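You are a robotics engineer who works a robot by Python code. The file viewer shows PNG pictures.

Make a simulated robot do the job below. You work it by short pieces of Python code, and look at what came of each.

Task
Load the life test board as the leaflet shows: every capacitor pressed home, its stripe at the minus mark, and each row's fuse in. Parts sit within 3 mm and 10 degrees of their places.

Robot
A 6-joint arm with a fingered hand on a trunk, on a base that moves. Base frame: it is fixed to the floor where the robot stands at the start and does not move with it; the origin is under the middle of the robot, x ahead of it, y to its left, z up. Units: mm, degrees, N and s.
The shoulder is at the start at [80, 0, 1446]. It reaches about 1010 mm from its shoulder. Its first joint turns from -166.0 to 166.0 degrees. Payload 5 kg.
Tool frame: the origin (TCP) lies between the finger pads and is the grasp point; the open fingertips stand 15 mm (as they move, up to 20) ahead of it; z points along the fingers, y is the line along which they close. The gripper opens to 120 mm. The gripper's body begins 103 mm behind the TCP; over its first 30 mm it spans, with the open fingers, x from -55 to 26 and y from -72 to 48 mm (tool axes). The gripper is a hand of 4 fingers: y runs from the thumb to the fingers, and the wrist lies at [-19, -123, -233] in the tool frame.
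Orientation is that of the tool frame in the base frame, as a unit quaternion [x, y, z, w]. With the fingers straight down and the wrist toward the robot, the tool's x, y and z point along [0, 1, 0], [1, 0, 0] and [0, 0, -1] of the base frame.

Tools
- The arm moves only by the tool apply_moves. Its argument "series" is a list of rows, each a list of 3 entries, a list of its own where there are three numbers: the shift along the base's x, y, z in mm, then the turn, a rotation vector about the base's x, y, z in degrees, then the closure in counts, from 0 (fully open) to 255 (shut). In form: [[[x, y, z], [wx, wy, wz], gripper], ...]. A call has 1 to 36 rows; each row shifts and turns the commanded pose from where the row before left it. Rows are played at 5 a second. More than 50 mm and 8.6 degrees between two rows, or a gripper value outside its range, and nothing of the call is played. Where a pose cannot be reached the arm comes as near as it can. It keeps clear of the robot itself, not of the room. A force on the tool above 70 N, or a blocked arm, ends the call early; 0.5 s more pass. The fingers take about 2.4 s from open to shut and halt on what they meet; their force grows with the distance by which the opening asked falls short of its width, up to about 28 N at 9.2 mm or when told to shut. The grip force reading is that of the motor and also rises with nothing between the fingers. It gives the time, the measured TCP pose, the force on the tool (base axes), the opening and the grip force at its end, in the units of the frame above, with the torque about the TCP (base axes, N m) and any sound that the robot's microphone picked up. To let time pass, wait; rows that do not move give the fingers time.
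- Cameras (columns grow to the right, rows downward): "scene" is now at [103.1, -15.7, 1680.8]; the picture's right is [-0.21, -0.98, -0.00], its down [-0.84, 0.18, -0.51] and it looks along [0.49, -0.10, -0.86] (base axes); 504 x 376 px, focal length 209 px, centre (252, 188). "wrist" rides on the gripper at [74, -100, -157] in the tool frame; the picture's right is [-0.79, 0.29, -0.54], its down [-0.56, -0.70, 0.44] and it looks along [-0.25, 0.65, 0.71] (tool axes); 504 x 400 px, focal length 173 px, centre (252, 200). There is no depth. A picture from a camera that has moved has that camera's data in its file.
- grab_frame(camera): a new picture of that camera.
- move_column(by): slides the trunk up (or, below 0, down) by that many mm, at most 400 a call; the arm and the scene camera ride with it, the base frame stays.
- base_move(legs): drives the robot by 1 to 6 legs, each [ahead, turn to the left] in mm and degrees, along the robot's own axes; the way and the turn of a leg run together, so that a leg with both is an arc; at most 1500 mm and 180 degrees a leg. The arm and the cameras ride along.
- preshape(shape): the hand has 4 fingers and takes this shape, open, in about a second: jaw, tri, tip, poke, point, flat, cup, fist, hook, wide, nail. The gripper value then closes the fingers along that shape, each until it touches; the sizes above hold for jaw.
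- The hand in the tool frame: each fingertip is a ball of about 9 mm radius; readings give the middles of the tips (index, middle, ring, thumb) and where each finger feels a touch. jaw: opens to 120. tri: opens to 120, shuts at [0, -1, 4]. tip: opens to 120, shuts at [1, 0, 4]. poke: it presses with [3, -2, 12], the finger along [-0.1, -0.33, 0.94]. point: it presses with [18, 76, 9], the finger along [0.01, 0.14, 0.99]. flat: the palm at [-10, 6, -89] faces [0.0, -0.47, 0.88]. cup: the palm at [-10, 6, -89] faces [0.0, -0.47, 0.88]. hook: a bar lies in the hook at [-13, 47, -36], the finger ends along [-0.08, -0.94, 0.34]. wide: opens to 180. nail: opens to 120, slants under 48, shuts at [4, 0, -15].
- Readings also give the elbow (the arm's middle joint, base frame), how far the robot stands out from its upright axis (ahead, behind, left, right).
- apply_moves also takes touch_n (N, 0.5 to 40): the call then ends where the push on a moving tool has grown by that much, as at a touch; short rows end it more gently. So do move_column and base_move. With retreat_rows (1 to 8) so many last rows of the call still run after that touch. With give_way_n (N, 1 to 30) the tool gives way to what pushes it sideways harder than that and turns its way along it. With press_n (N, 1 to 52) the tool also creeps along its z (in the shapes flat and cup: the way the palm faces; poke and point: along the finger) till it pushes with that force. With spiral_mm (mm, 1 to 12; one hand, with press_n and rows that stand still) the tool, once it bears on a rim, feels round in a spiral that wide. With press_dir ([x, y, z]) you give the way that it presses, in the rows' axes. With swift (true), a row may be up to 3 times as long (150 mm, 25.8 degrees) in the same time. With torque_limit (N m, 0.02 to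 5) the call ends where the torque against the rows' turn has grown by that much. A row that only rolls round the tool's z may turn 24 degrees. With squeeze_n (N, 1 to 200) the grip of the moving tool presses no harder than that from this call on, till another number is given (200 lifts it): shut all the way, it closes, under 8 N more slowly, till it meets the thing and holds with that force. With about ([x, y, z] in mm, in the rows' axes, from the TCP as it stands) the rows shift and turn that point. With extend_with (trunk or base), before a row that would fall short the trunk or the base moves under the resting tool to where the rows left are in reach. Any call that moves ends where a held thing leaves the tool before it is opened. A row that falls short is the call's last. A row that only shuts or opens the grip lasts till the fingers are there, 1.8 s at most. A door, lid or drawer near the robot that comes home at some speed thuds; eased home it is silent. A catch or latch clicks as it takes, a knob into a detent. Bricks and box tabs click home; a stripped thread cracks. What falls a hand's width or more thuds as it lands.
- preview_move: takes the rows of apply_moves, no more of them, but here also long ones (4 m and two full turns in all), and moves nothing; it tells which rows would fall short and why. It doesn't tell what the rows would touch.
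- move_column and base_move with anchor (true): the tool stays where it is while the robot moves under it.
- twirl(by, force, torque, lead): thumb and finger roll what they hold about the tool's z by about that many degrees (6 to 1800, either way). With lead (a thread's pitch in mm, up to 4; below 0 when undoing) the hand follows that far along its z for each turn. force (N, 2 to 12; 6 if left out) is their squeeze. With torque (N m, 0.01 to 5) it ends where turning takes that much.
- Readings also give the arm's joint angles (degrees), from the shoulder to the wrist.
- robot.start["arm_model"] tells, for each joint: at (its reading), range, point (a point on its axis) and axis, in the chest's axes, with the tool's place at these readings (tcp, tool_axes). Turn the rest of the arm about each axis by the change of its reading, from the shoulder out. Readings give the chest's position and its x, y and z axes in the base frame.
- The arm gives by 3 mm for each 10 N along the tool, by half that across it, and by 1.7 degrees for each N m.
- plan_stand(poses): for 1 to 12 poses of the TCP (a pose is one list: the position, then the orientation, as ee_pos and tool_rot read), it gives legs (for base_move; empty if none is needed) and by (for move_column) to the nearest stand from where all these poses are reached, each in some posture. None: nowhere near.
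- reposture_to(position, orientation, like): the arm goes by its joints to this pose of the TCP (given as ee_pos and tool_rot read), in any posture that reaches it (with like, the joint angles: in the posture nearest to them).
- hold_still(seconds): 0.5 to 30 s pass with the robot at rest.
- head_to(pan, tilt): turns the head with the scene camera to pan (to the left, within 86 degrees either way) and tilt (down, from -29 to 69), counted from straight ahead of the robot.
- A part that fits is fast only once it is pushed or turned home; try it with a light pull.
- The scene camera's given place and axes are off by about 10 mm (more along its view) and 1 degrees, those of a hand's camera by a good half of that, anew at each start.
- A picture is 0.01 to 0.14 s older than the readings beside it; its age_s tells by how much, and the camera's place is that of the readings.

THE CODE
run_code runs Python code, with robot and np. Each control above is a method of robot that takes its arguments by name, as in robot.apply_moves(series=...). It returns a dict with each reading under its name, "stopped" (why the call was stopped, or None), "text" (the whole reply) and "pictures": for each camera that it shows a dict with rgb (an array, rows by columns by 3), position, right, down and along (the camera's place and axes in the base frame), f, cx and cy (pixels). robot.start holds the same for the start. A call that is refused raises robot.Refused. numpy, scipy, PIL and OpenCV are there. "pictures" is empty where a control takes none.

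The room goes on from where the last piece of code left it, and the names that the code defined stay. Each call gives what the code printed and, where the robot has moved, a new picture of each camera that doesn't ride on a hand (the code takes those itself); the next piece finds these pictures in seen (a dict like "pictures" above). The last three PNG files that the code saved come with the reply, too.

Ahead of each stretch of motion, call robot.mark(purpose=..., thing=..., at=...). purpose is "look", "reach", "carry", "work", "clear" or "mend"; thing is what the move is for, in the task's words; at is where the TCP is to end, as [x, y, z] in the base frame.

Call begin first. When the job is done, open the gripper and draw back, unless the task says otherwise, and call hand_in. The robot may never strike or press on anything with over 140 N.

Request:
begin()

```text
The code runs in /workdir/runs/start0.
time: 0.0
ee_pos: [212.6, -555.7, 1038.8]
tool_rot: [0.708, 0.706, 0.0, -0.001]
ft_force: [0.0, -0.3, 0.0]
wrist_torque: [-0.03, 0.02, -0.03]
gripper_width: 119.4
grasp_force: 0.0
shape: jaw
fingertips: [[8.3, 67.2, 3.9], [-14.3, 68.8, 4.7], [-36.4, 69.0, -0.1], [-0.1, -68.7, 2.3]]
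joint angles: [89.0, 34.6, 0.0, 86.0, 40.9, -113.4, -69.7]
elbow: [85.6, -260.2, 1135.0]
trunk travel left (down, up): [-725.0, 115.0]
robot x, y, heading: [0.7, -2.3, 0.2]
stands out: [305.0, 296.0, 338.0, 628.0]
chest position: [0.8, -0.7, 1445.3]
chest axes: [[1.0, 0.0, 0.0], [0.0, 1.0, 0.0002], [0.0, -0.0002, 1.0]]
head pan, tilt: [-11.9, 59.6]
at 0 s; pictures: scene
```

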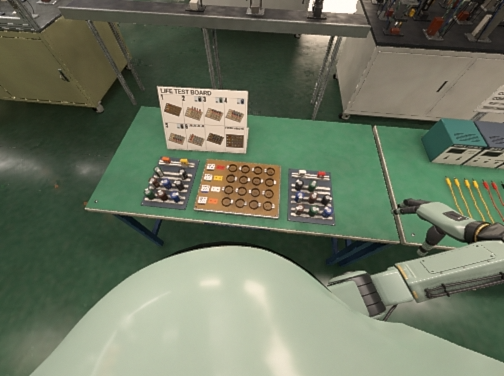

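```python
import numpy as np, cv2, json
from PIL import Image
print(robot.start.keys())
for k,v in robot.start.items():
    if k not in('pictures','text'): print(k,v)
p=robot.start['pictures']['scene']
print({k:v for k,v in p.items() if k!='rgb'})
def up(rgb,box,s,name):
    im=Image.fromarray(rgb).crop(box); im=im.resize((im.width*s,im.height*s),Image.LANCZOS); im.save(name)
up(p['rgb'],(130,75,350,235),6,'a.png')
w=robot.grab_frame(camera='wrist')
print(w.keys())
w=w['pictures']['wrist']
print({k:v for k,v in w.items() if k!='rgb'})
up(w['rgb'],(0,0,504,400),2,'w.png')
print([m for m in dir(robot) if not m.startswith('_')])
```

```text
dict_keys(['stopped', 'text', 'time', 'ee_pos', 'tool_rot', 'ft_force', 'wrist_torque', 'gripper_width', 'grasp_force', 'shape', 'fingertips', 'joint angles', 'elbow', 'trunk travel left (down, up)', 'robot x, y, heading', 'stands out', 'chest position', 'chest axes', 'head pan, tilt', 'pictures', 'arm_model'])
stopped None
time 0.0
ee_pos [212.6, -555.7, 1038.8]
tool_rot [0.708, 0.706, 0.0, -0.001]
ft_force [0.0, -0.3, 0.0]
wrist_torque [-0.03, 0.02, -0.03]
gripper_width 119.4
grasp_force 0.0
shape jaw
fingertips [[8.3, 67.2, 3.9], [-14.3, 68.8, 4.7], [-36.4, 69.0, -0.1], [-0.1, -68.7, 2.3]]
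joint angles [89.0, 34.6, 0.0, 86.0, 40.9, -113.4, -69.7]
elbow [85.6, -260.2, 1135.0]
trunk travel left (down, up) [-725.0, 115.0]
robot x, y, heading [0.7, -2.3, 0.2]
stands out [305.0, 296.0, 338.0, 628.0]
chest position [0.8, -0.7, 1445.3]
chest axes [[1.0, 0.0, 0.0], [0.0, 1.0, 0.0002], [0.0, -0.0002, 1.0]]
head pan, tilt [-11.9, 59.6]
arm_model {'at': [88.96, 34.61, 0.0, 85.96, 40.92, -113.39, -69.71], 'range': [[-164.0, 164.0], [-66.0, 124.0], [0.0, 0.0], [2.0, 147.0], [-164.0, 164.0], [-115.0, 115.0], [-172.0, 172.0]], 'point': [[79.9, 0.3, 105.1], [80.0, 0.3, 0.1], [81.2, -69.1, -100.4], [84.7, -262.8, -313.0], [86.8, -376.1, -290.9], [90.4, -575.1, -173.3], [132.5, -575.1, -229.3]], 'axis': [[0.0, -0.0002, -1.0], [-0.9998, -0.0181, 0.0], [0.0, 0.0, 0.0], [-0.9998, -0.0181, 0.0], [0.0156, -0.8607, 0.5088], [-0.7495, -0.3469, -0.5639], [0.6013, -0.0002, -0.799]], 'slides': [False, False, False, False, False, False, False], 'tcp': [213.2, -555.7, -406.4], 'tool_axes': [[0.0, 1.0, -0.0003], [1.0, 0.0, -0.0006], [-0.0006, -0.0003, -1.0]]}
{'position': array([ 103.1,  -15.7, 1680.8]), 'right': array([-2.062e-01, -9.785e-01, -2.000e-04]), 'down': array([-0.8443,  0.178 , -0.5055]), 'along': array([ 0.4947, -0.1041, -0.8628]), 'f': 208.9, 'cx': 252.0, 'cy': 188.0, 'age_s': 0.025}
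dict_keys(['stopped', 'text', 'taken', 'pictures'])
{'position': array([ 114.5, -482.9, 1196.1]), 'right': array([ 0.2897, -0.7892,  0.5415]), 'down': array([-0.7012, -0.5601, -0.4412]), 'along': array([ 0.6514, -0.2519, -0.7156]), 'f': 173.0, 'cx': 252.0, 'cy': 200.0, 'age_s': 0.038}
['Refused', 'start']
at 0 s; pictures: a.png, w.png
```

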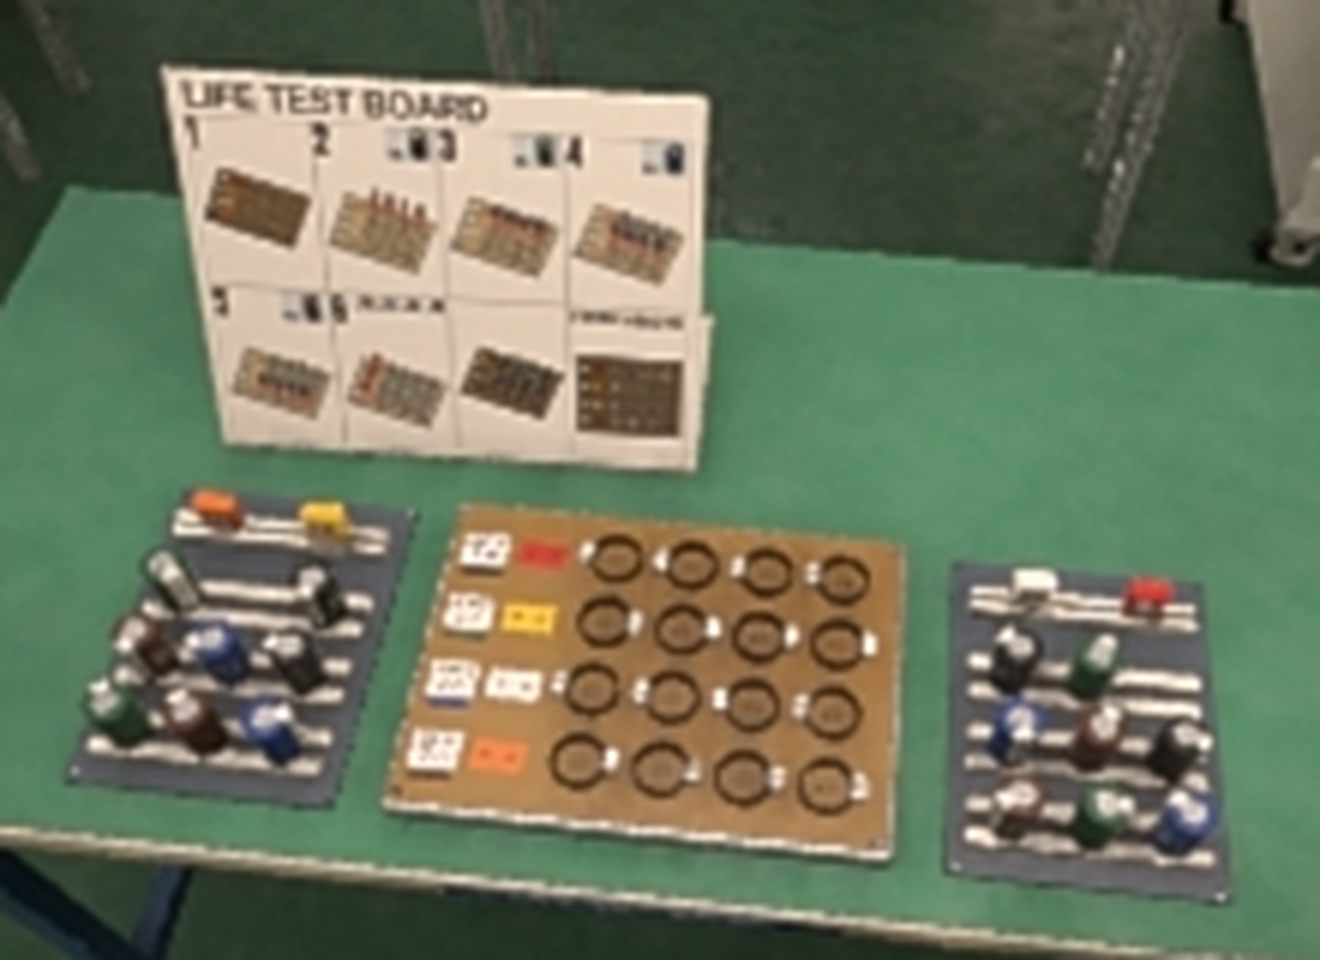

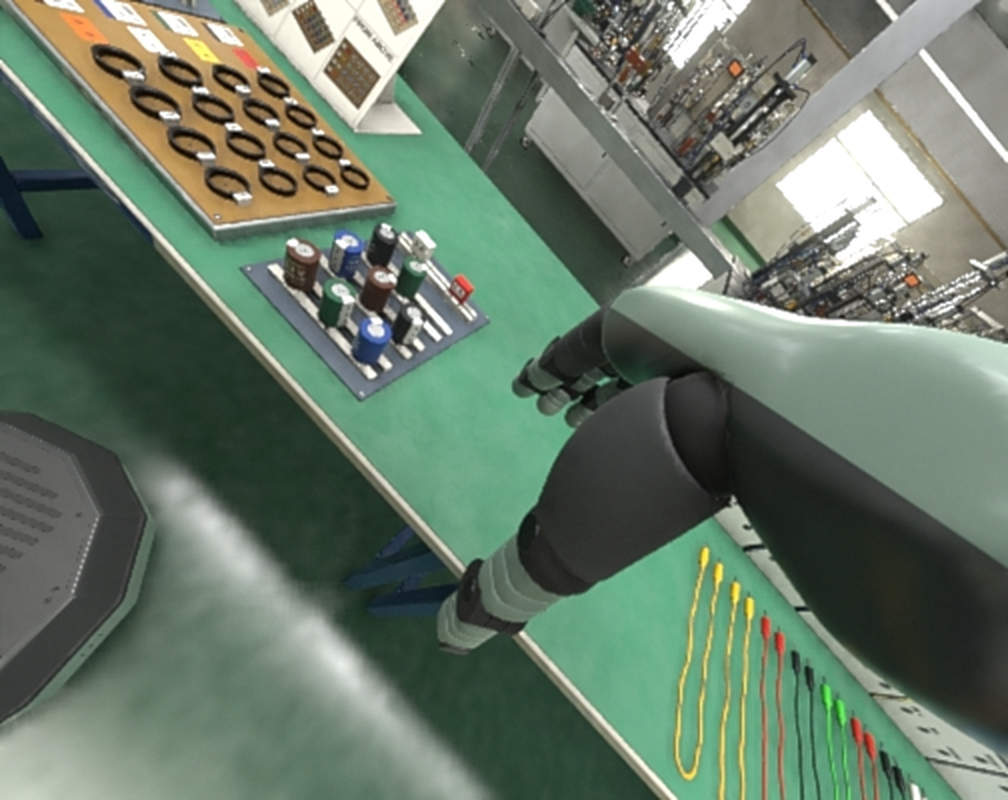

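```python
from scipy.spatial.transform import Rotation as Rot
def ray(c,u,v):
    d=np.array(c['along'])+np.array(c['right'])*(u-c['cx'])/c['f']+np.array(c['down'])*(v-c['cy'])/c['f']
    return np.array(c['position'],float),d/np.linalg.norm(d)
def onz(c,u,v,z):
    o,d=ray(c,u,v); return o+d*(z-o[2])/d[2]
def proj(c,P):
    q=np.asarray(P,float)-np.array(c['position'])
    z=q@np.array(c['along'])
    return np.stack([c['cx']+c['f']*(q@np.array(c['right']))/z,c['cy']+c['f']*(q@np.array(c['down']))/z],-1)
def tri(obs):
    A=np.zeros((3,3));b=np.zeros(3)
    for c,u,v in obs:
        o,d=ray(c,u,v);M=np.eye(3)-np.outer(d,d);A+=M;b+=M@o
    P=np.linalg.solve(A,b)
    return P,[np.round(proj(c,P)-[u,v],1) for c,u,v in obs]
def grab(cam,n=1):
    L=[robot.grab_frame(camera=cam)['pictures'][cam] for i in range(n)]
    c=dict(L[-1]); c['rgb']=np.mean([l['rgb'].astype(float) for l in L],0).round().astype(np.uint8); return c
s0=grab('scene',8); w0=grab('wrist',8)
for nm,(a,b) in dict(nr=((890,855),(215,228)),fr=((905,546),(394,203)),trnl=((948,868),(240,268)),trnr=((1230,903),(362,399)),trfr=((1203,582),(490,320)),red=((1150,592),(462,284))).items():
    print(nm,tri([(s0,130+a[0]/6,75+a[1]/6),(w0,b[0]/2,b[1]/2)]))
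up(s0['rgb'],(150,80,260,160),12,'a.png')
up(w0['rgb'],(0,0,260,210),5,'w.png')
```

```text
nr (array([ 426.73181131, -203.31598671,  809.02001181]), [array([-0.1,  0.6]), array([ 1.1, -0.4])])
fr (array([ 697.49519794, -291.17545457,  810.97866319]), [array([-0.2,  0.4]), array([ 0.6, -0.2])])
trnl (array([ 412.47842101, -246.27160067,  792.1563178 ]), [array([-0.1,  0.9]), array([ 1.6, -0.7])])
trnr (array([ 349.6865478 , -450.15605309,  782.80605682]), [array([ 0. , -0.2]), array([-0.3,  0.1])])
trfr (array([ 623.2730876 , -539.86490899,  792.14574927]), [array([ 0.1, -0.1]), array([-0.2,  0. ])])
red (array([ 594.55400191, -465.22505533,  839.20557955]), [array([-0.,  0.]), array([ 0.1, -0. ])])
at 0 s; pictures: a.png, w.png
```

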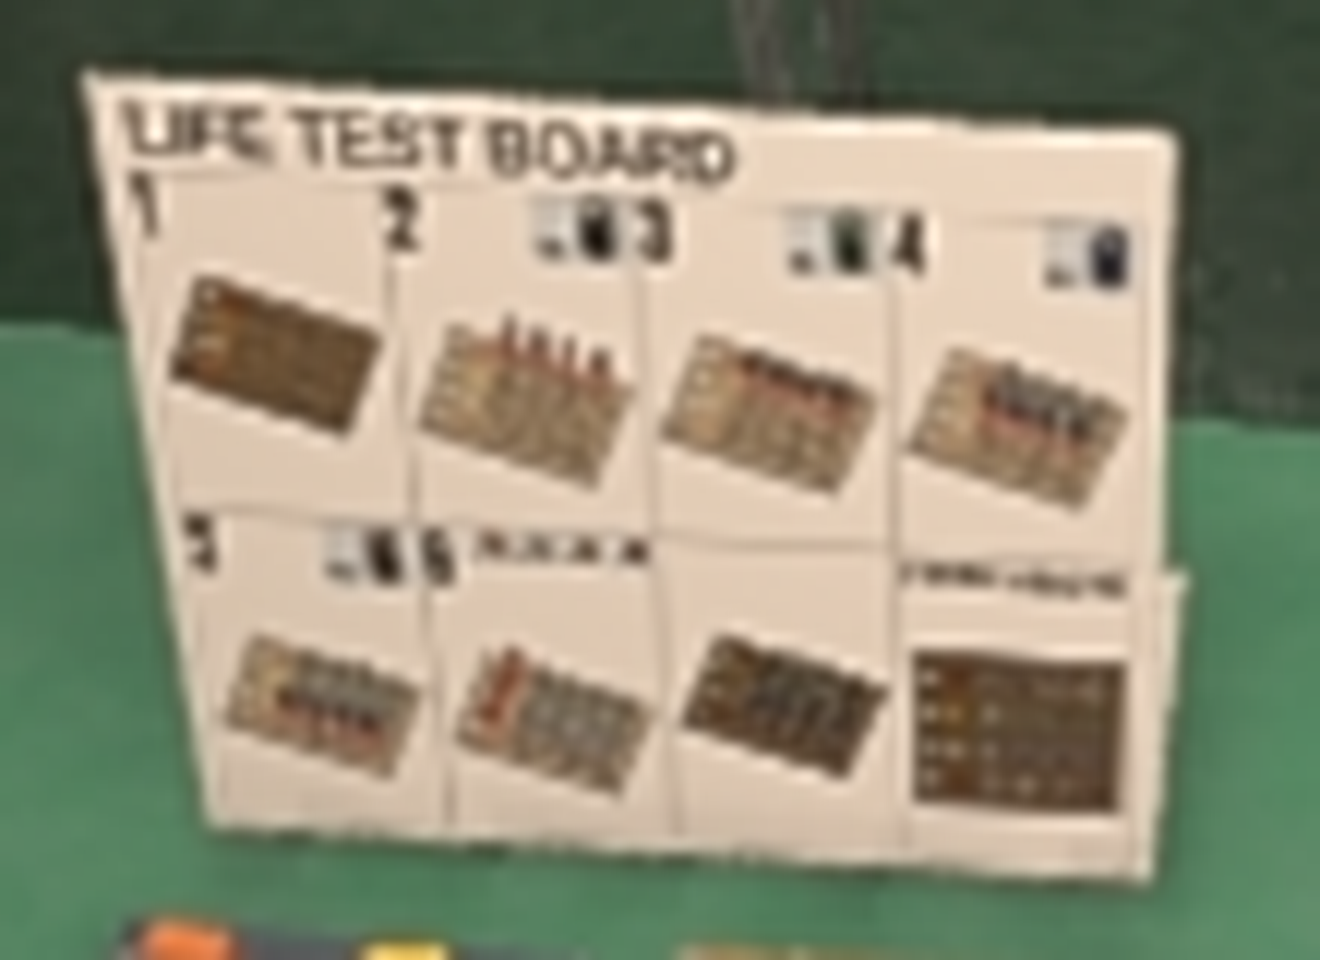

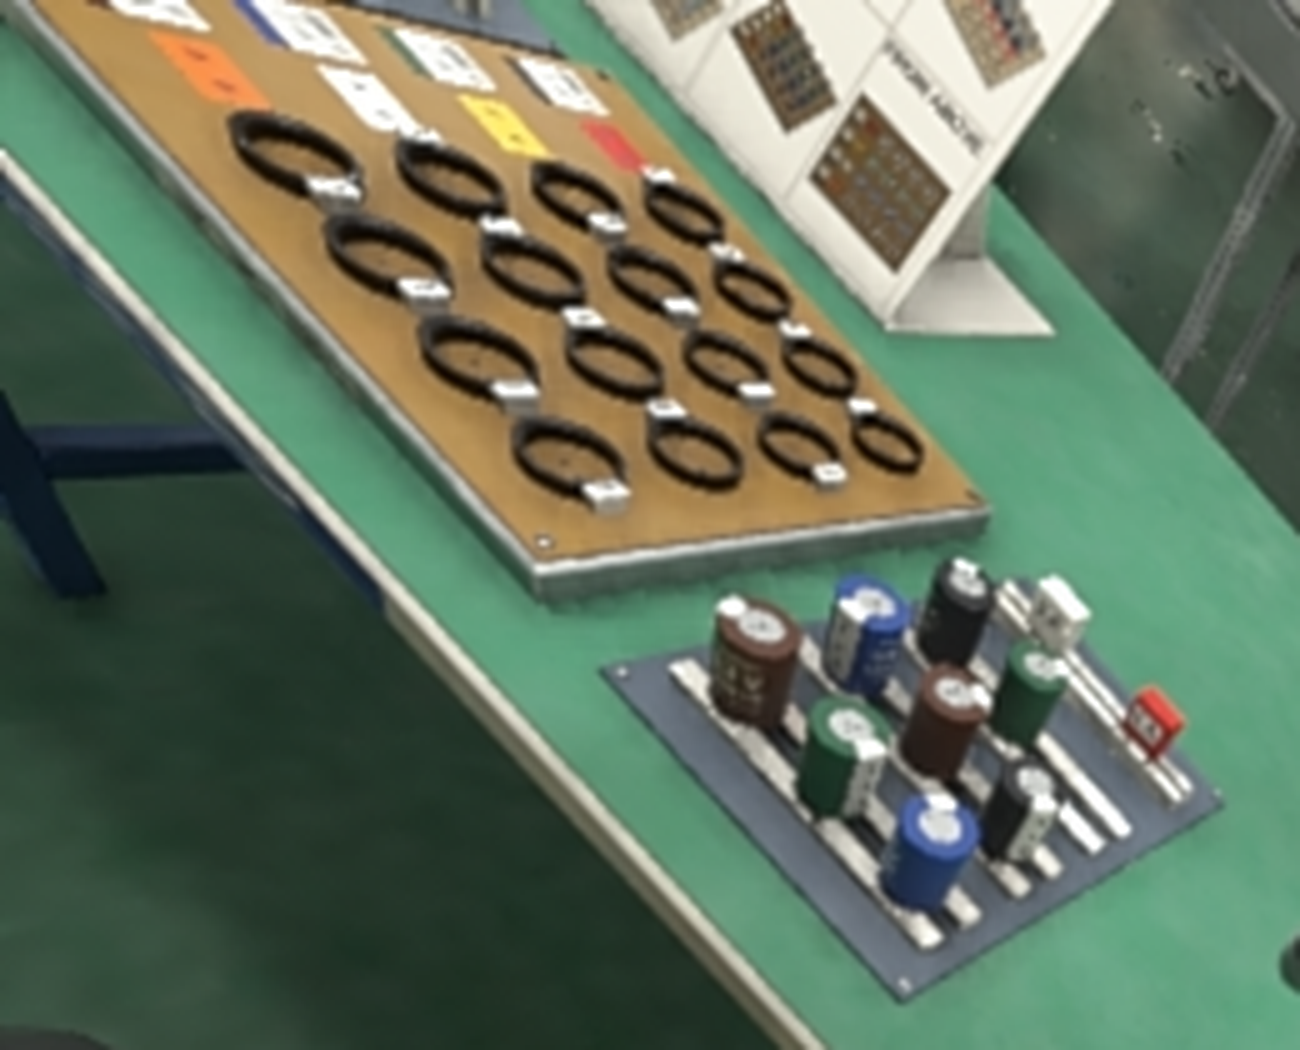

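```python
def topview(c,z,org,ang,ur,vr,s):
    # u: to the right along the bench, v: away
    a=np.radians(ang); ev=np.array([np.cos(a),np.sin(a),0]); eu=np.array([np.sin(a),-np.cos(a),0])
    U,V=np.meshgrid(np.arange(ur[0],ur[1],1/s),np.arange(vr[1],vr[0],-1/s))
    P=np.array([org[0],org[1],z])+U[...,None]*eu+V[...,None]*ev
    q=proj(c,P).astype(np.float32)
    return cv2.remap(c['rgb'],q[...,0]-0.5,q[...,1]-0.5,cv2.INTER_CUBIC)
for nm,a in dict(nl=(385,803),nr=(890,855),fr=(905,546),fl=(462,505)).items(): print(nm,onz(s0,130+a[0]/6,75+a[1]/6,810).round())
for a in [(86,208),(398,243),(373,126),(141,107)]: print(onz(s0,*a,790).round())
for a in [(225,443),(697,470)]: print('leaflet',onz(s0,130+a[0]/6,75+a[1]/6,790).round())
im=topview(s0,810,(0,0),-18,(-600,500),(300,1000),1.3)
Image.fromarray(im).save('a.png')
am=robot.start['arm_model']
AX=np.array(am['axis']);PT=np.array(am['point']);Q0=np.array(am['at']);RG=np.array(am['range'])
T0=np.array(am['tcp']);R0=np.array(am['tool_axes']).T
def fk(q,full=False):
    R=np.eye(3);t=np.zeros(3);pts=[];axs=[]
    for i in range(7):
        pts.append(R@PT[i]+t);axs.append(R@AX[i])
        if i==2: continue
        Ri=Rot.from_rotvec(AX[i]/np.linalg.norm(AX[i])*np.radians(q[i]-Q0[i])).as_matrix()
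        t=t+R@(PT[i]-Ri@PT[i]);R=R@Ri
    if full: return R@T0+t,R@R0,np.array(pts),np.array(axs)
    return R@T0+t,R@R0
print(fk(Q0)); print(R0.T@(PT[5]-T0),R0.T@AX[6],R0.T@(PT[6]-T0))
print(fk([0,0,0,0,0,0,0],True))
```

```text
nl [549. 160. 810.]
nr [ 429. -204.  810.]
fr [ 700. -293.  810.]
fl [823.  74. 810.]
[668. 659. 790.]
[ 218. -679.  790.]
[ 885. -920.  790.]
[1348.  448.  790.]
leaflet [957. 284. 790.]
leaflet [ 836. -137.  790.]
(array([ 213.2, -555.7, -406.4]), array([[ 0.e+00,  1.e+00, -6.e-04],
       [ 1.e+00,  0.e+00, -3.e-04],
       [-3.e-04, -6.e-04, -1.e+00]]))
[ -19.46993 -122.93986 -233.0205 ] [3.9700000e-05 6.0177940e-01 7.9863928e-01] [ -19.45313  -80.80626 -177.04576]
(array([   37.88574472,    19.57230418, -1007.13481535]), array([[-1.34547636e-05,  7.98684678e-01, -6.01750096e-01],
       [ 1.00000003e+00, -1.07434188e-04, -1.65192462e-04],
       [-1.96693466e-04, -6.01750059e-01, -7.98684697e-01]]), array([[ 7.99000000e+01,  3.00000000e-01,  1.05100000e+02],
       [ 7.98808185e+01,  3.79364685e-01,  9.99841271e-02],
       [ 7.99009623e+01,  2.98995913e-01, -1.22039457e+02],
       [ 1.18538184e+02,  2.34429570e-01, -4.07062019e+02],
       [ 7.99115021e+01,  2.63837868e-01, -5.15863162e+02],
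       [ 7.99062591e+01,  1.95988582e-01, -7.47042130e+02],
       [ 7.98845658e+01,  1.57117943e-01, -8.17102161e+02]]), array([[ 0.00000000e+00, -2.00000000e-04, -1.00000000e+00],
       [-4.97794356e-05, -9.99963804e-01,  1.96372761e-04],
       [ 0.00000000e+00,  0.00000000e+00,  0.00000000e+00],
       [-4.97794356e-05, -9.99963804e-01,  1.96372761e-04],
       [ 6.52584839e-05, -1.78165119e-04, -9.99962626e-01],
       [-4.39141409e-05, -1.00003651e+00,  2.05866452e-04],
       [ 5.07657619e-05, -1.56989111e-04, -9.99981351e-01]]))
at 0 s; pictures: a.png
```

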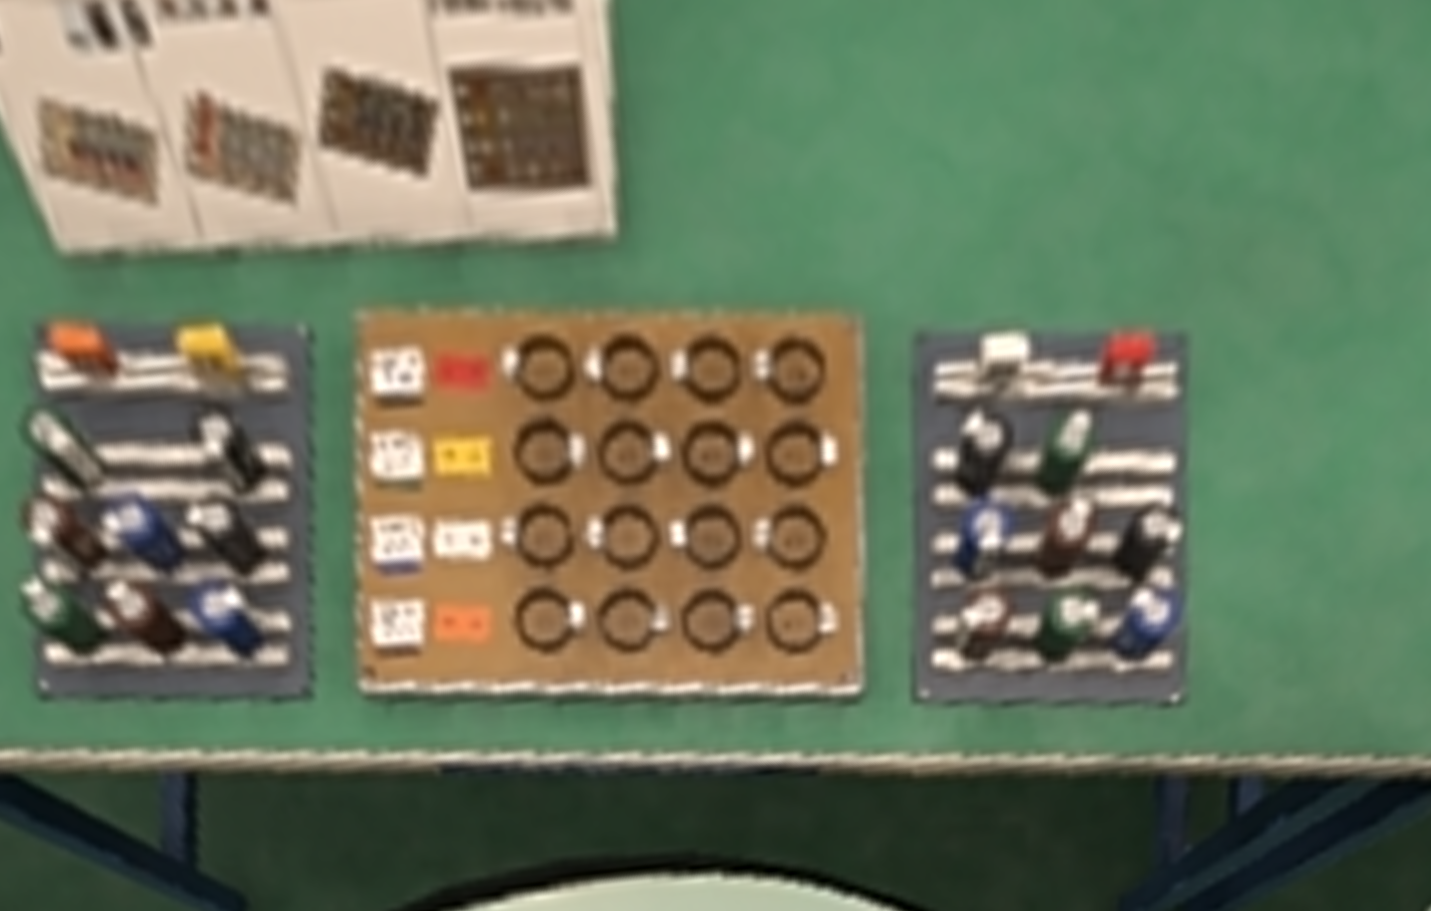

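```python
WT=np.array([-19.47,-122.94,-233.02])
_,RZ,PZ,AZ=fk([0]*7,True)
SH=np.array([79.9,0.3,0.1])
e0=PZ[3]-SH; f0=PZ[5]-PZ[3]
L1=np.hypot(e0[0],e0[2]);L2=np.hypot(f0[0],f0[2]);a1=np.arctan2(e0[0],-e0[2]);a2=np.arctan2(f0[0],-f0[2])
def Rdown(yaw):
    c,s=np.cos(np.radians(yaw)),np.sin(np.radians(yaw))
    return np.array([[-s,c,0],[c,s,0],[0,0,-1.]]).T
def rz(a): return Rot.from_euler('z',a,degrees=True).as_matrix()
def ry(a): return Rot.from_euler('y',a,degrees=True).as_matrix()
def ik(P,R,flip=-1):
    # chest frame
    W=P+R@WT-SH; r=np.hypot(W[0],W[1]); d=np.linalg.norm(W)
    if d>L1+L2-1e-3: return None
    q1=-np.degrees(np.arctan2(W[1],W[0]))
    g=np.arctan2(r,-W[2]); al=np.arccos((L1*L1+d*d-L2*L2)/(2*L1*d)); be=np.arccos((L2*L2+d*d-L1*L1)/(2*L2*d))
    q2=np.degrees(g-al-a1); q4=np.degrees(g+be-a2)-q2
    Rf=rz(-q1)@ry(-(q2+q4)); M=Rf.T@R@RZ.T
    a,b,c=Rot.from_matrix(M).as_euler('ZYZ',degrees=True)
    q5,q6,q7=-a,-b,-c
    if np.sign(q6)!=flip:
        q5=(q5+360)%360-180;q6=-q6;q7=(q7+360)%360-180
    return np.array([q1,q2,0,q4,q5,q6,q7])
print(ik(T0,R0),Q0)
def marg(q):
    if q is None: return -99
    m=np.minimum(q-RG[:,0],RG[:,1]-q); m[2]=99; return m.min()
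def yawrange(u,v,zs,su,sv,H):
    # chest faces +v; chest x = v-sv, y = -(u-su)
    ok=[]
    for y in range(-180,180,5):
        ok.append(all(marg(ik(np.array([v-sv,-(u-su),z-H]),Rdown(y)))>1 for z in zs))
    return ''.join('#' if o else '.' for o in ok[:36])+'|'+''.join('#' if o else '.' for o in ok[36:])
pts=dict(Lfar=(-520,720),Lcap=(-520,640),Lnear=(-520,505),Lnear2=(-400,505),s11=(-181,717),s14=(11,717),s41=(-181,522),s44=(11,522),Rnear=(150,505),Rnear2=(270,505),Rfar=(270,720))
for su,sv,H in [(-130,0,1446),(-130,70,1446),(-130,70,1380),(-130,70,1520),(-130,130,1446),(-130,130,1520)]:
    print(su,sv,H)
    for k,(u,v) in pts.items(): print('%7s'%k,yawrange(u,v,(840,930),su,sv,H))
```

```text
[  88.95459149   34.62464143    0.           85.9540863    40.91977447
 -113.39141329  -69.70902748] [  88.96   34.61    0.     85.96   40.92 -113.39  -69.71]
-130 0 1446
   Lfar ..................................##|############........................
   Lcap ............................########|####################................
  Lnear .........................###########|################################....
 Lnear2 ..........................##########|##########################..........
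    s11 ..................##################|##################..................
    s14 ...............#####################|#############.......................
    s41 ......................##############|###################.................
    s44 .................###################|##############......................
  Rnear ............########################|#############.......................
 Rnear2 .......#############################|##############......................
   Rfar ......................#############.|....................................
-130 70 1446
   Lfar ............................########|###################.................
   Lcap .......................#############|##########################..........
  Lnear ............................########|##############################......
 Lnear2 ............................########|#########################...........
    s11 ..................##################|#########################...........
    s14 .............#######################|###################.................
    s41 .......................#############|#################...................
    s44 .................###################|############........................
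  Rnear .............#######################|##########..........................
 Rnear2 ........############################|###########.........................
   Rfar ...............#####################|#####...............................
-130 70 1380
   Lfar .........................###########|######################..............
   Lcap .........................###########|#############################.......
  Lnear ...............................#####|##########################..........
 Lnear2 ...............................#####|#####################...............
    s11 .....................###############|###################.................
    s14 .................###################|#################...................
    s41 ..........................##########|##############......................
    s44 ....................################|########............................
  Rnear ................####################|######..............................
 Rnear2 ............########################|#######.............................
   Rfar ............########################|########............................
-130 70 1520
   Lfar .................................###|##############......................
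   Lcap ............................########|#####################...............
  Lnear .......................#############|#################################...
 Lnear2 ........................############|#############################.......
    s11 ................####################|####################................
    s14 .............#######################|##############......................
    s41 ....................################|#####################...............
    s44 ..............######################|################....................
  Rnear .........###########################|##############......................
 Rnear2 ...#################################|#############.......................
   Rfar ....................###############.|....................................
-130 130 1446
   Lfar ........................############|########################............
   Lcap ........................############|###############################.....
  Lnear ..............................######|#############################.......
 Lnear2 ..............................######|#########################...........
    s11 ....................################|#####################...............
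    s14 ...............#####################|#################...................
    s41 ........................############|################....................
    s44 .................###################|##########..........................
  Rnear ............########################|########............................
 Rnear2 .........###########################|########............................
   Rfar ..........##########################|########............................
-130 130 1520
   Lfar .............................#######|####################................
   Lcap ........................############|##########################..........
  Lnear ..........................##########|##################################..
 Lnear2 ..........................##########|#############################.......
    s11 ................####################|###########################.........
    s14 ..........##########################|####################................
    s41 .....................###############|####################................
    s44 ..............######################|##############......................
  Rnear .........###########################|############........................
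 Rnear2 ....################################|##############......................
   Rfar ..............######################|####................................
at 0 s; pictures: none, as the robot has not moved
```

```python
for a in [(163,243),(330,262),(338,258)]:
    P=onz(s0,*a,0); print(P.round(), (P@[-.309,-.951,0]).round(), (P@[.951,-.309,0]).round())
Pw=np.array([115,97,0])+rz(40)@np.array([212.6,-555.7,1038.8]);Rw=rz(40)@R0
print(Pw)
for h in range(40,-19,-6):
    q=ik(rz(-h)@(Pw-[115,97,1445.3]),rz(-h)@Rw); print(h,q.round())
for a,b in [((165,68),None),((708,97),None)]:
    o,d=ray(s0,130+a[0]/6,75+a[1]/6)
    for v in (815,860,900):
        P=o+d*(v-o@[.951,-.309,0])/(d@[.951,-.309,0]); print(v,P.round(),(P@[-.309,-.951,0]).round())
```

```text
[711. 591.   0.] -782.0 494.0
[ 294. -671.    0.] 547.0 487.0
[ 310. -744.    0.] 612.0 524.0
[ 635.05812331 -192.03425122 1038.8       ]
40 [  89.   35.    0.   86.   41. -113.  -70.]
34 [  83.   34.    0.   88.   41. -114.  -69.]
28 [  77.   32.    0.   90.   41. -115.  -68.]
22 [  71.   31.    0.   92.   42. -115.  -68.]
16 [  64.   30.    0.   94.   42. -116.  -67.]
10 [  58.   30.    0.   95.   42. -116.  -66.]
4 [  51.   29.    0.   97.   42. -116.  -65.]
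-2 [  45.   28.    0.   98.   42. -116.  -64.]
-8 [  38.   27.    0.   99.   42. -116.  -63.]
-14 [  31.   27.    0.  100.   42. -116.  -63.]
815 [ 919.  190. 1177.] -465.0
860 [ 970.  203. 1145.] -493.0
900 [1016.  215. 1117.] -518.0
815 [ 809. -149. 1183.] -108.0
860 [ 853. -157. 1151.] -114.0
900 [ 893. -165. 1123.] -119.0
at 0 s; pictures: none, as the robot has not moved
```

```python
LOG=[]
def show(r,keys=('stopped','time','ee_pos','tool_rot','ft_force','wrist_torque','gripper_width','grasp_force','joint angles')):
    print({k:r.get(k) for k in keys})
robot.mark(purpose='reach',thing='life test board',at=[635,-192,1039])
r=robot.base_move(legs=[[0,40],[150,0]]); print(r['text'])
w1=grab('wrist',6); w1['r']=r
up(w1['rgb'],(0,0,504,400),3,'w.png')
```

```text
time: 4.0
ee_pos: [636.0, -190.6, 1039.3]
tool_rot: [0.422, 0.907, -0.001, 0.0]
ft_force: [0.6, 0.2, -0.4]
wrist_torque: [-0.02, 0.03, -0.01]
gripper_width: 119.8
grasp_force: 0.0
shape: jaw
fingertips: [[8.3, 67.2, 3.9], [-14.3, 68.8, 4.7], [-36.4, 69.0, -0.1], [-0.1, -68.7, 2.3]]
joint angles: [88.9, 34.6, 0.0, 85.9, 40.9, -113.4, -69.7]
elbow: [347.5, -50.5, 1134.9]
trunk travel left (down, up): [-725.0, 115.0]
robot x, y, heading: [116.6, 94.7, 40.5]
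stands out: [307.0, 296.0, 338.0, 628.0]
chest position: [113.7, 96.6, 1445.4]
chest axes: [[0.7637, 0.6455, -0.0016], [-0.6455, 0.7637, 0.0002], [0.0014, 0.0009, 1.0]]
head pan, tilt: [-11.9, 59.6]
at 4 s; pictures: scene, w.png
```

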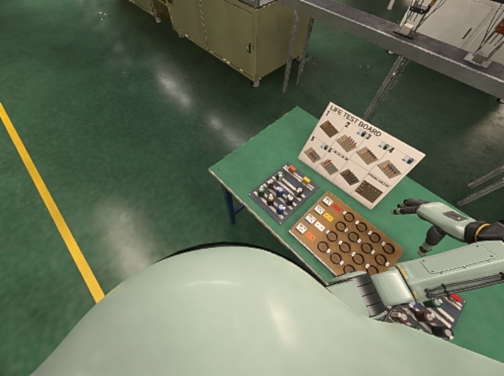

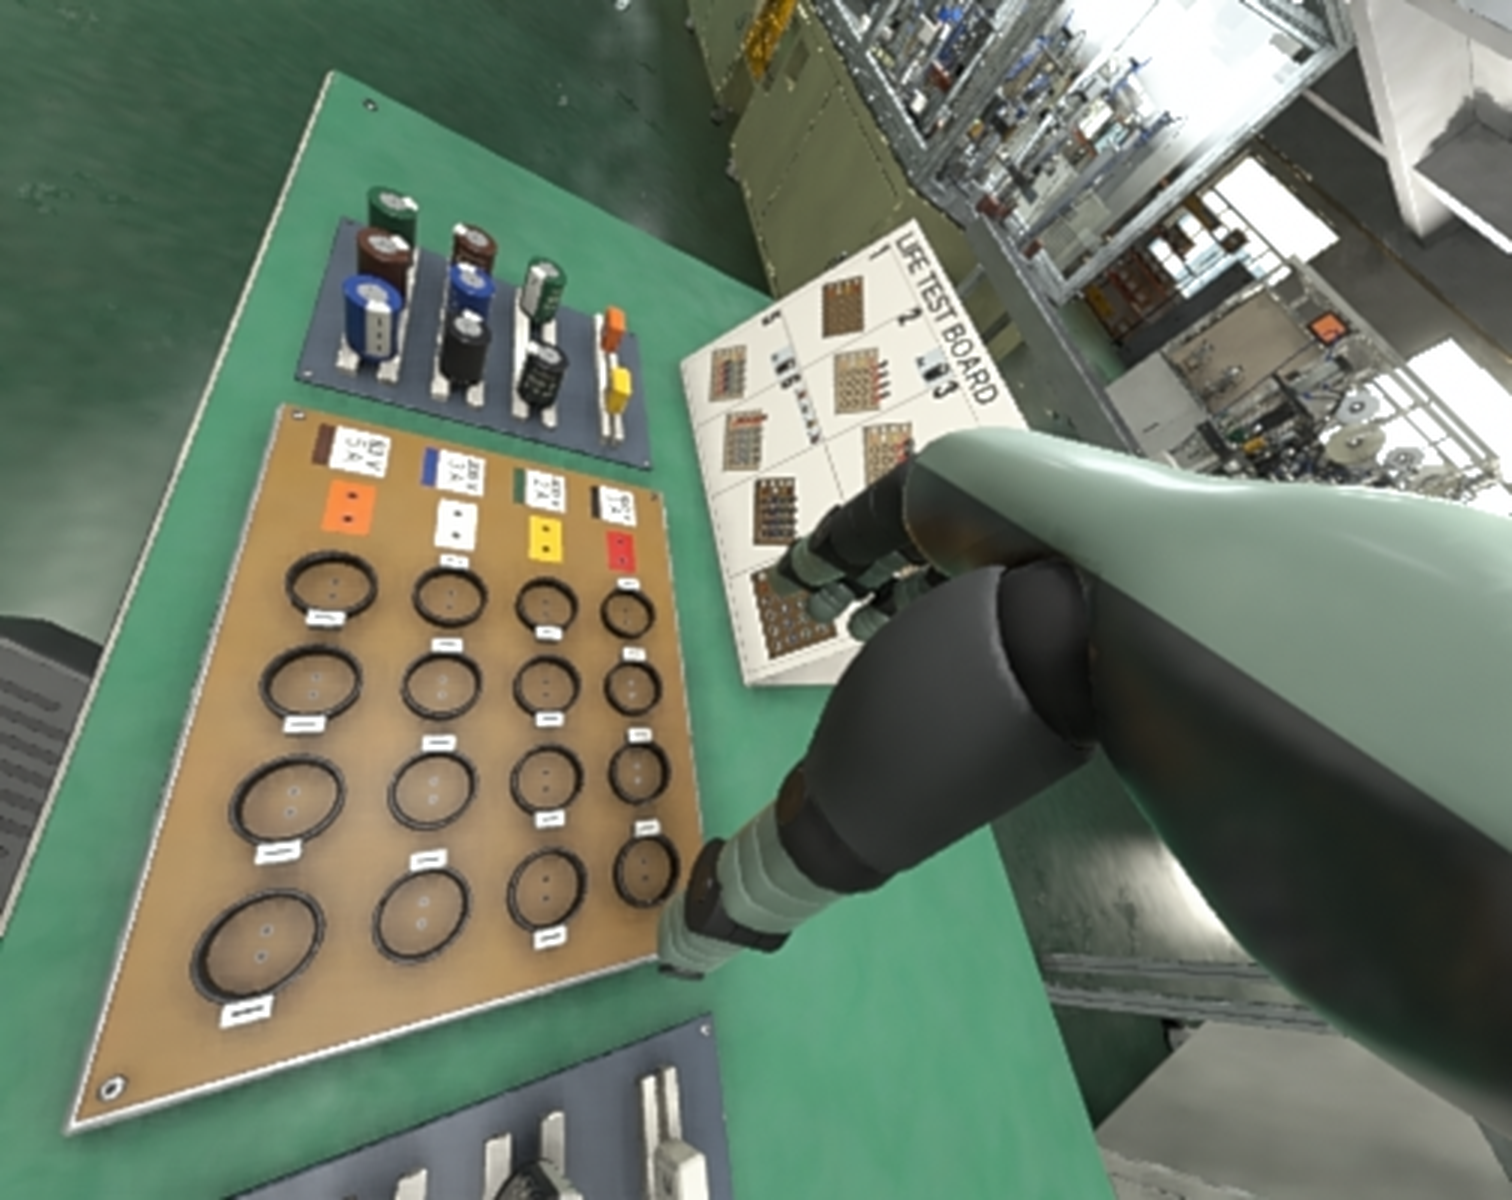

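```python
s1=dict(seen['scene'])
robot.mark(purpose='reach',thing='life test board',at=[636,-191,1039])
r=robot.base_move(legs=[[0,-58]],anchor=True); print(r['text'])
w2=grab('wrist',6); w2['r']=r
up(w2['rgb'],(0,0,504,400),3,'w.png')
```

```text
time: 7.9
ee_pos: [635.1, -192.6, 1038.7]
tool_rot: [0.422, 0.907, 0.0, 0.002]
ft_force: [0.5, 0.1, 1.2]
wrist_torque: [-0.02, -0.03, 0.01]
gripper_width: 119.8
grasp_force: 0.1
shape: jaw
fingertips: [[8.3, 67.2, 3.9], [-14.3, 68.8, 4.7], [-36.4, 69.0, -0.1], [-0.1, -68.7, 2.3]]
joint angles: [67.7, 30.9, 0.0, 92.7, 41.7, -114.9, -67.2]
elbow: [350.0, -57.4, 1117.5]
trunk travel left (down, up): [-725.0, 115.0]
robot x, y, heading: [113.2, 93.7, 19.5]
stands out: [491.0, 296.0, 338.0, 568.0]
chest position: [113.4, 94.2, 1446.0]
chest axes: [[0.9422, 0.3349, 0.0], [-0.3349, 0.9422, 0.0002], [0.0001, -0.0002, 1.0]]
head pan, tilt: [-11.9, 59.6]
cut short: leg 1
at 8 s; pictures: scene, w.png
```

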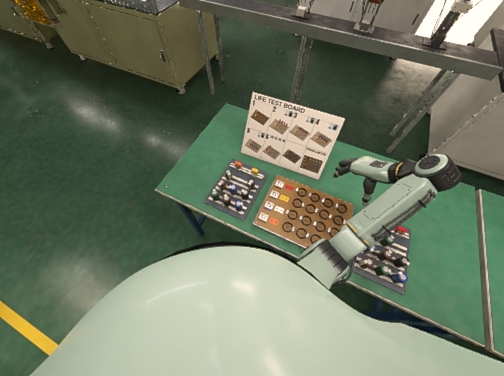

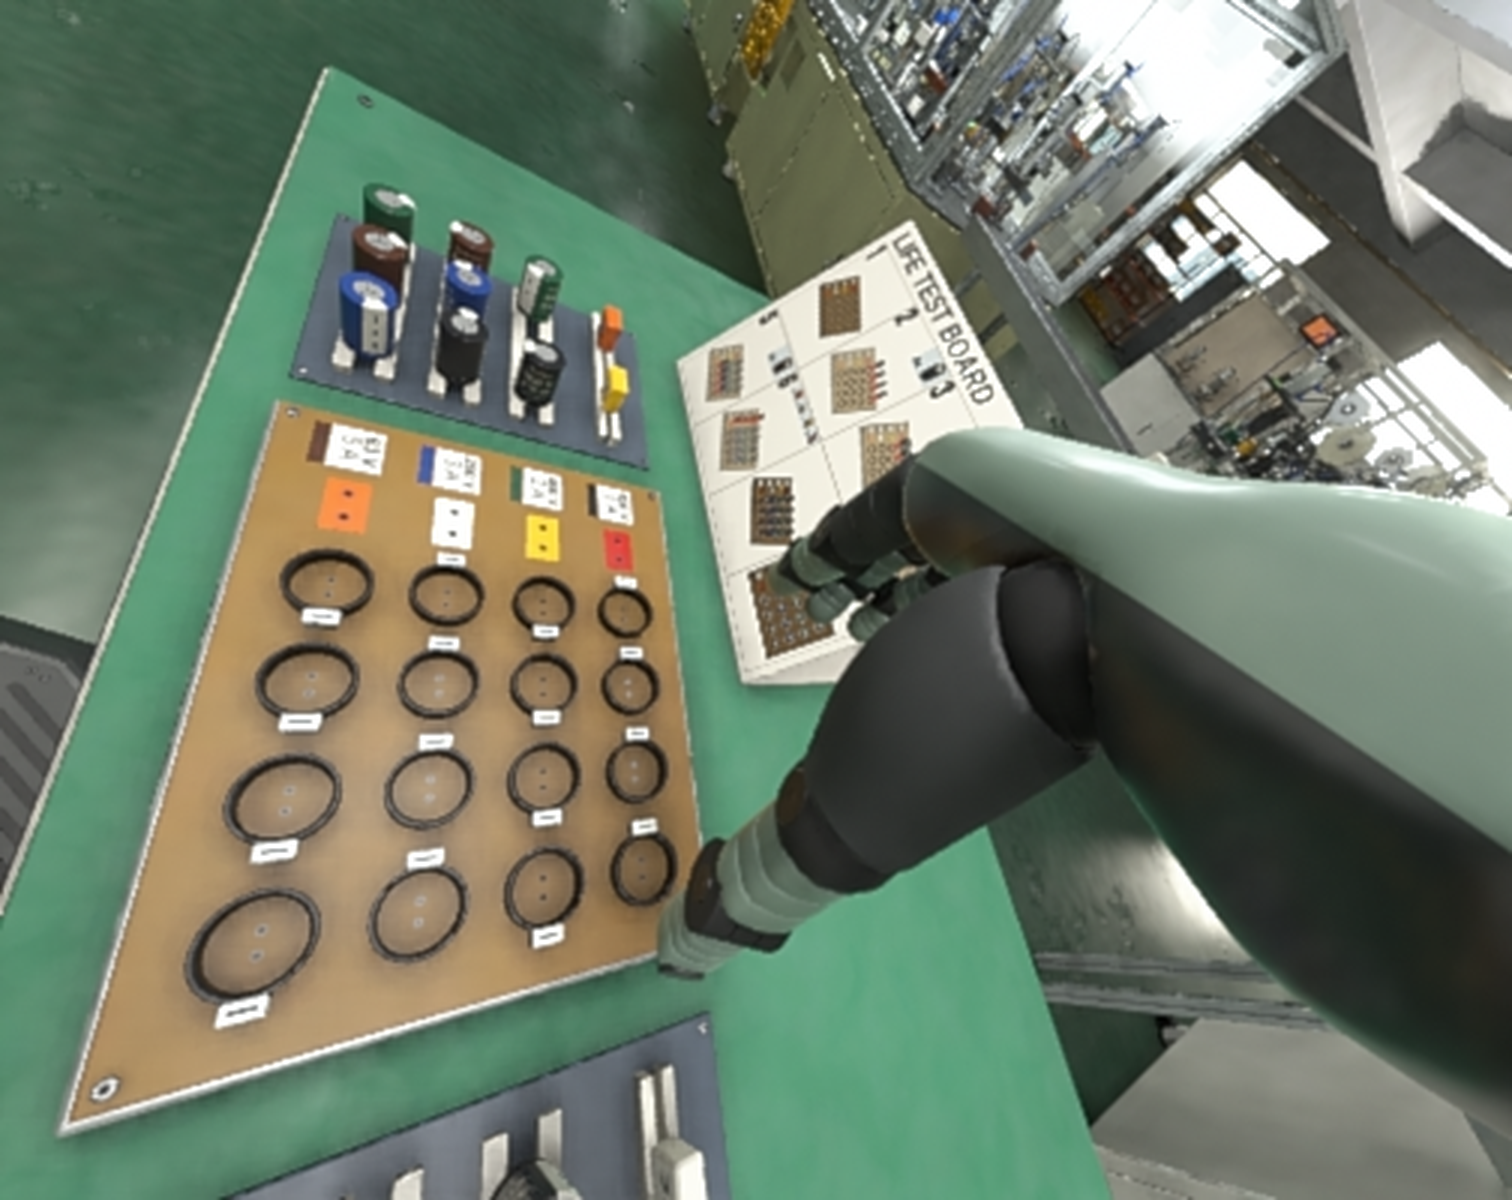

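```python
s2=dict(seen['scene'])
robot.mark(purpose='reach',thing='black capacitor',at=[353,-451,1039])
r=robot.base_move(legs=[[0,-37.5]]); print(r['text'])
w3=grab('wrist',6); w3['r']=r
s3=grab('scene',8)
up(w3['rgb'],(0,0,504,400),3,'w.png')
up(s3['rgb'],(130,60,400,250),5,'a.png')
```

```text
time: 10.3
ee_pos: [353.6, -450.2, 1039.1]
tool_rot: [0.69, 0.724, -0.001, 0.003]
ft_force: [-0.1, -0.3, -0.6]
wrist_torque: [0.01, -0.03, 0.04]
gripper_width: 119.8
grasp_force: 0.0
shape: jaw
fingertips: [[8.3, 67.2, 3.9], [-14.3, 68.8, 4.7], [-36.4, 69.0, -0.1], [-0.1, -68.7, 2.3]]
joint angles: [67.7, 30.8, 0.0, 92.7, 41.7, -114.9, -67.1]
elbow: [206.7, -170.6, 1117.3]
trunk travel left (down, up): [-725.0, 115.0]
robot x, y, heading: [112.3, 92.2, -17.7]
stands out: [492.0, 296.0, 338.0, 567.0]
chest position: [113.2, 94.2, 1446.0]
chest axes: [[0.9524, -0.3049, 0.0], [0.3049, 0.9524, 0.0002], [0.0, -0.0002, 1.0]]
head pan, tilt: [-11.9, 59.6]
at 10 s; pictures: scene, w.png, a.png
```

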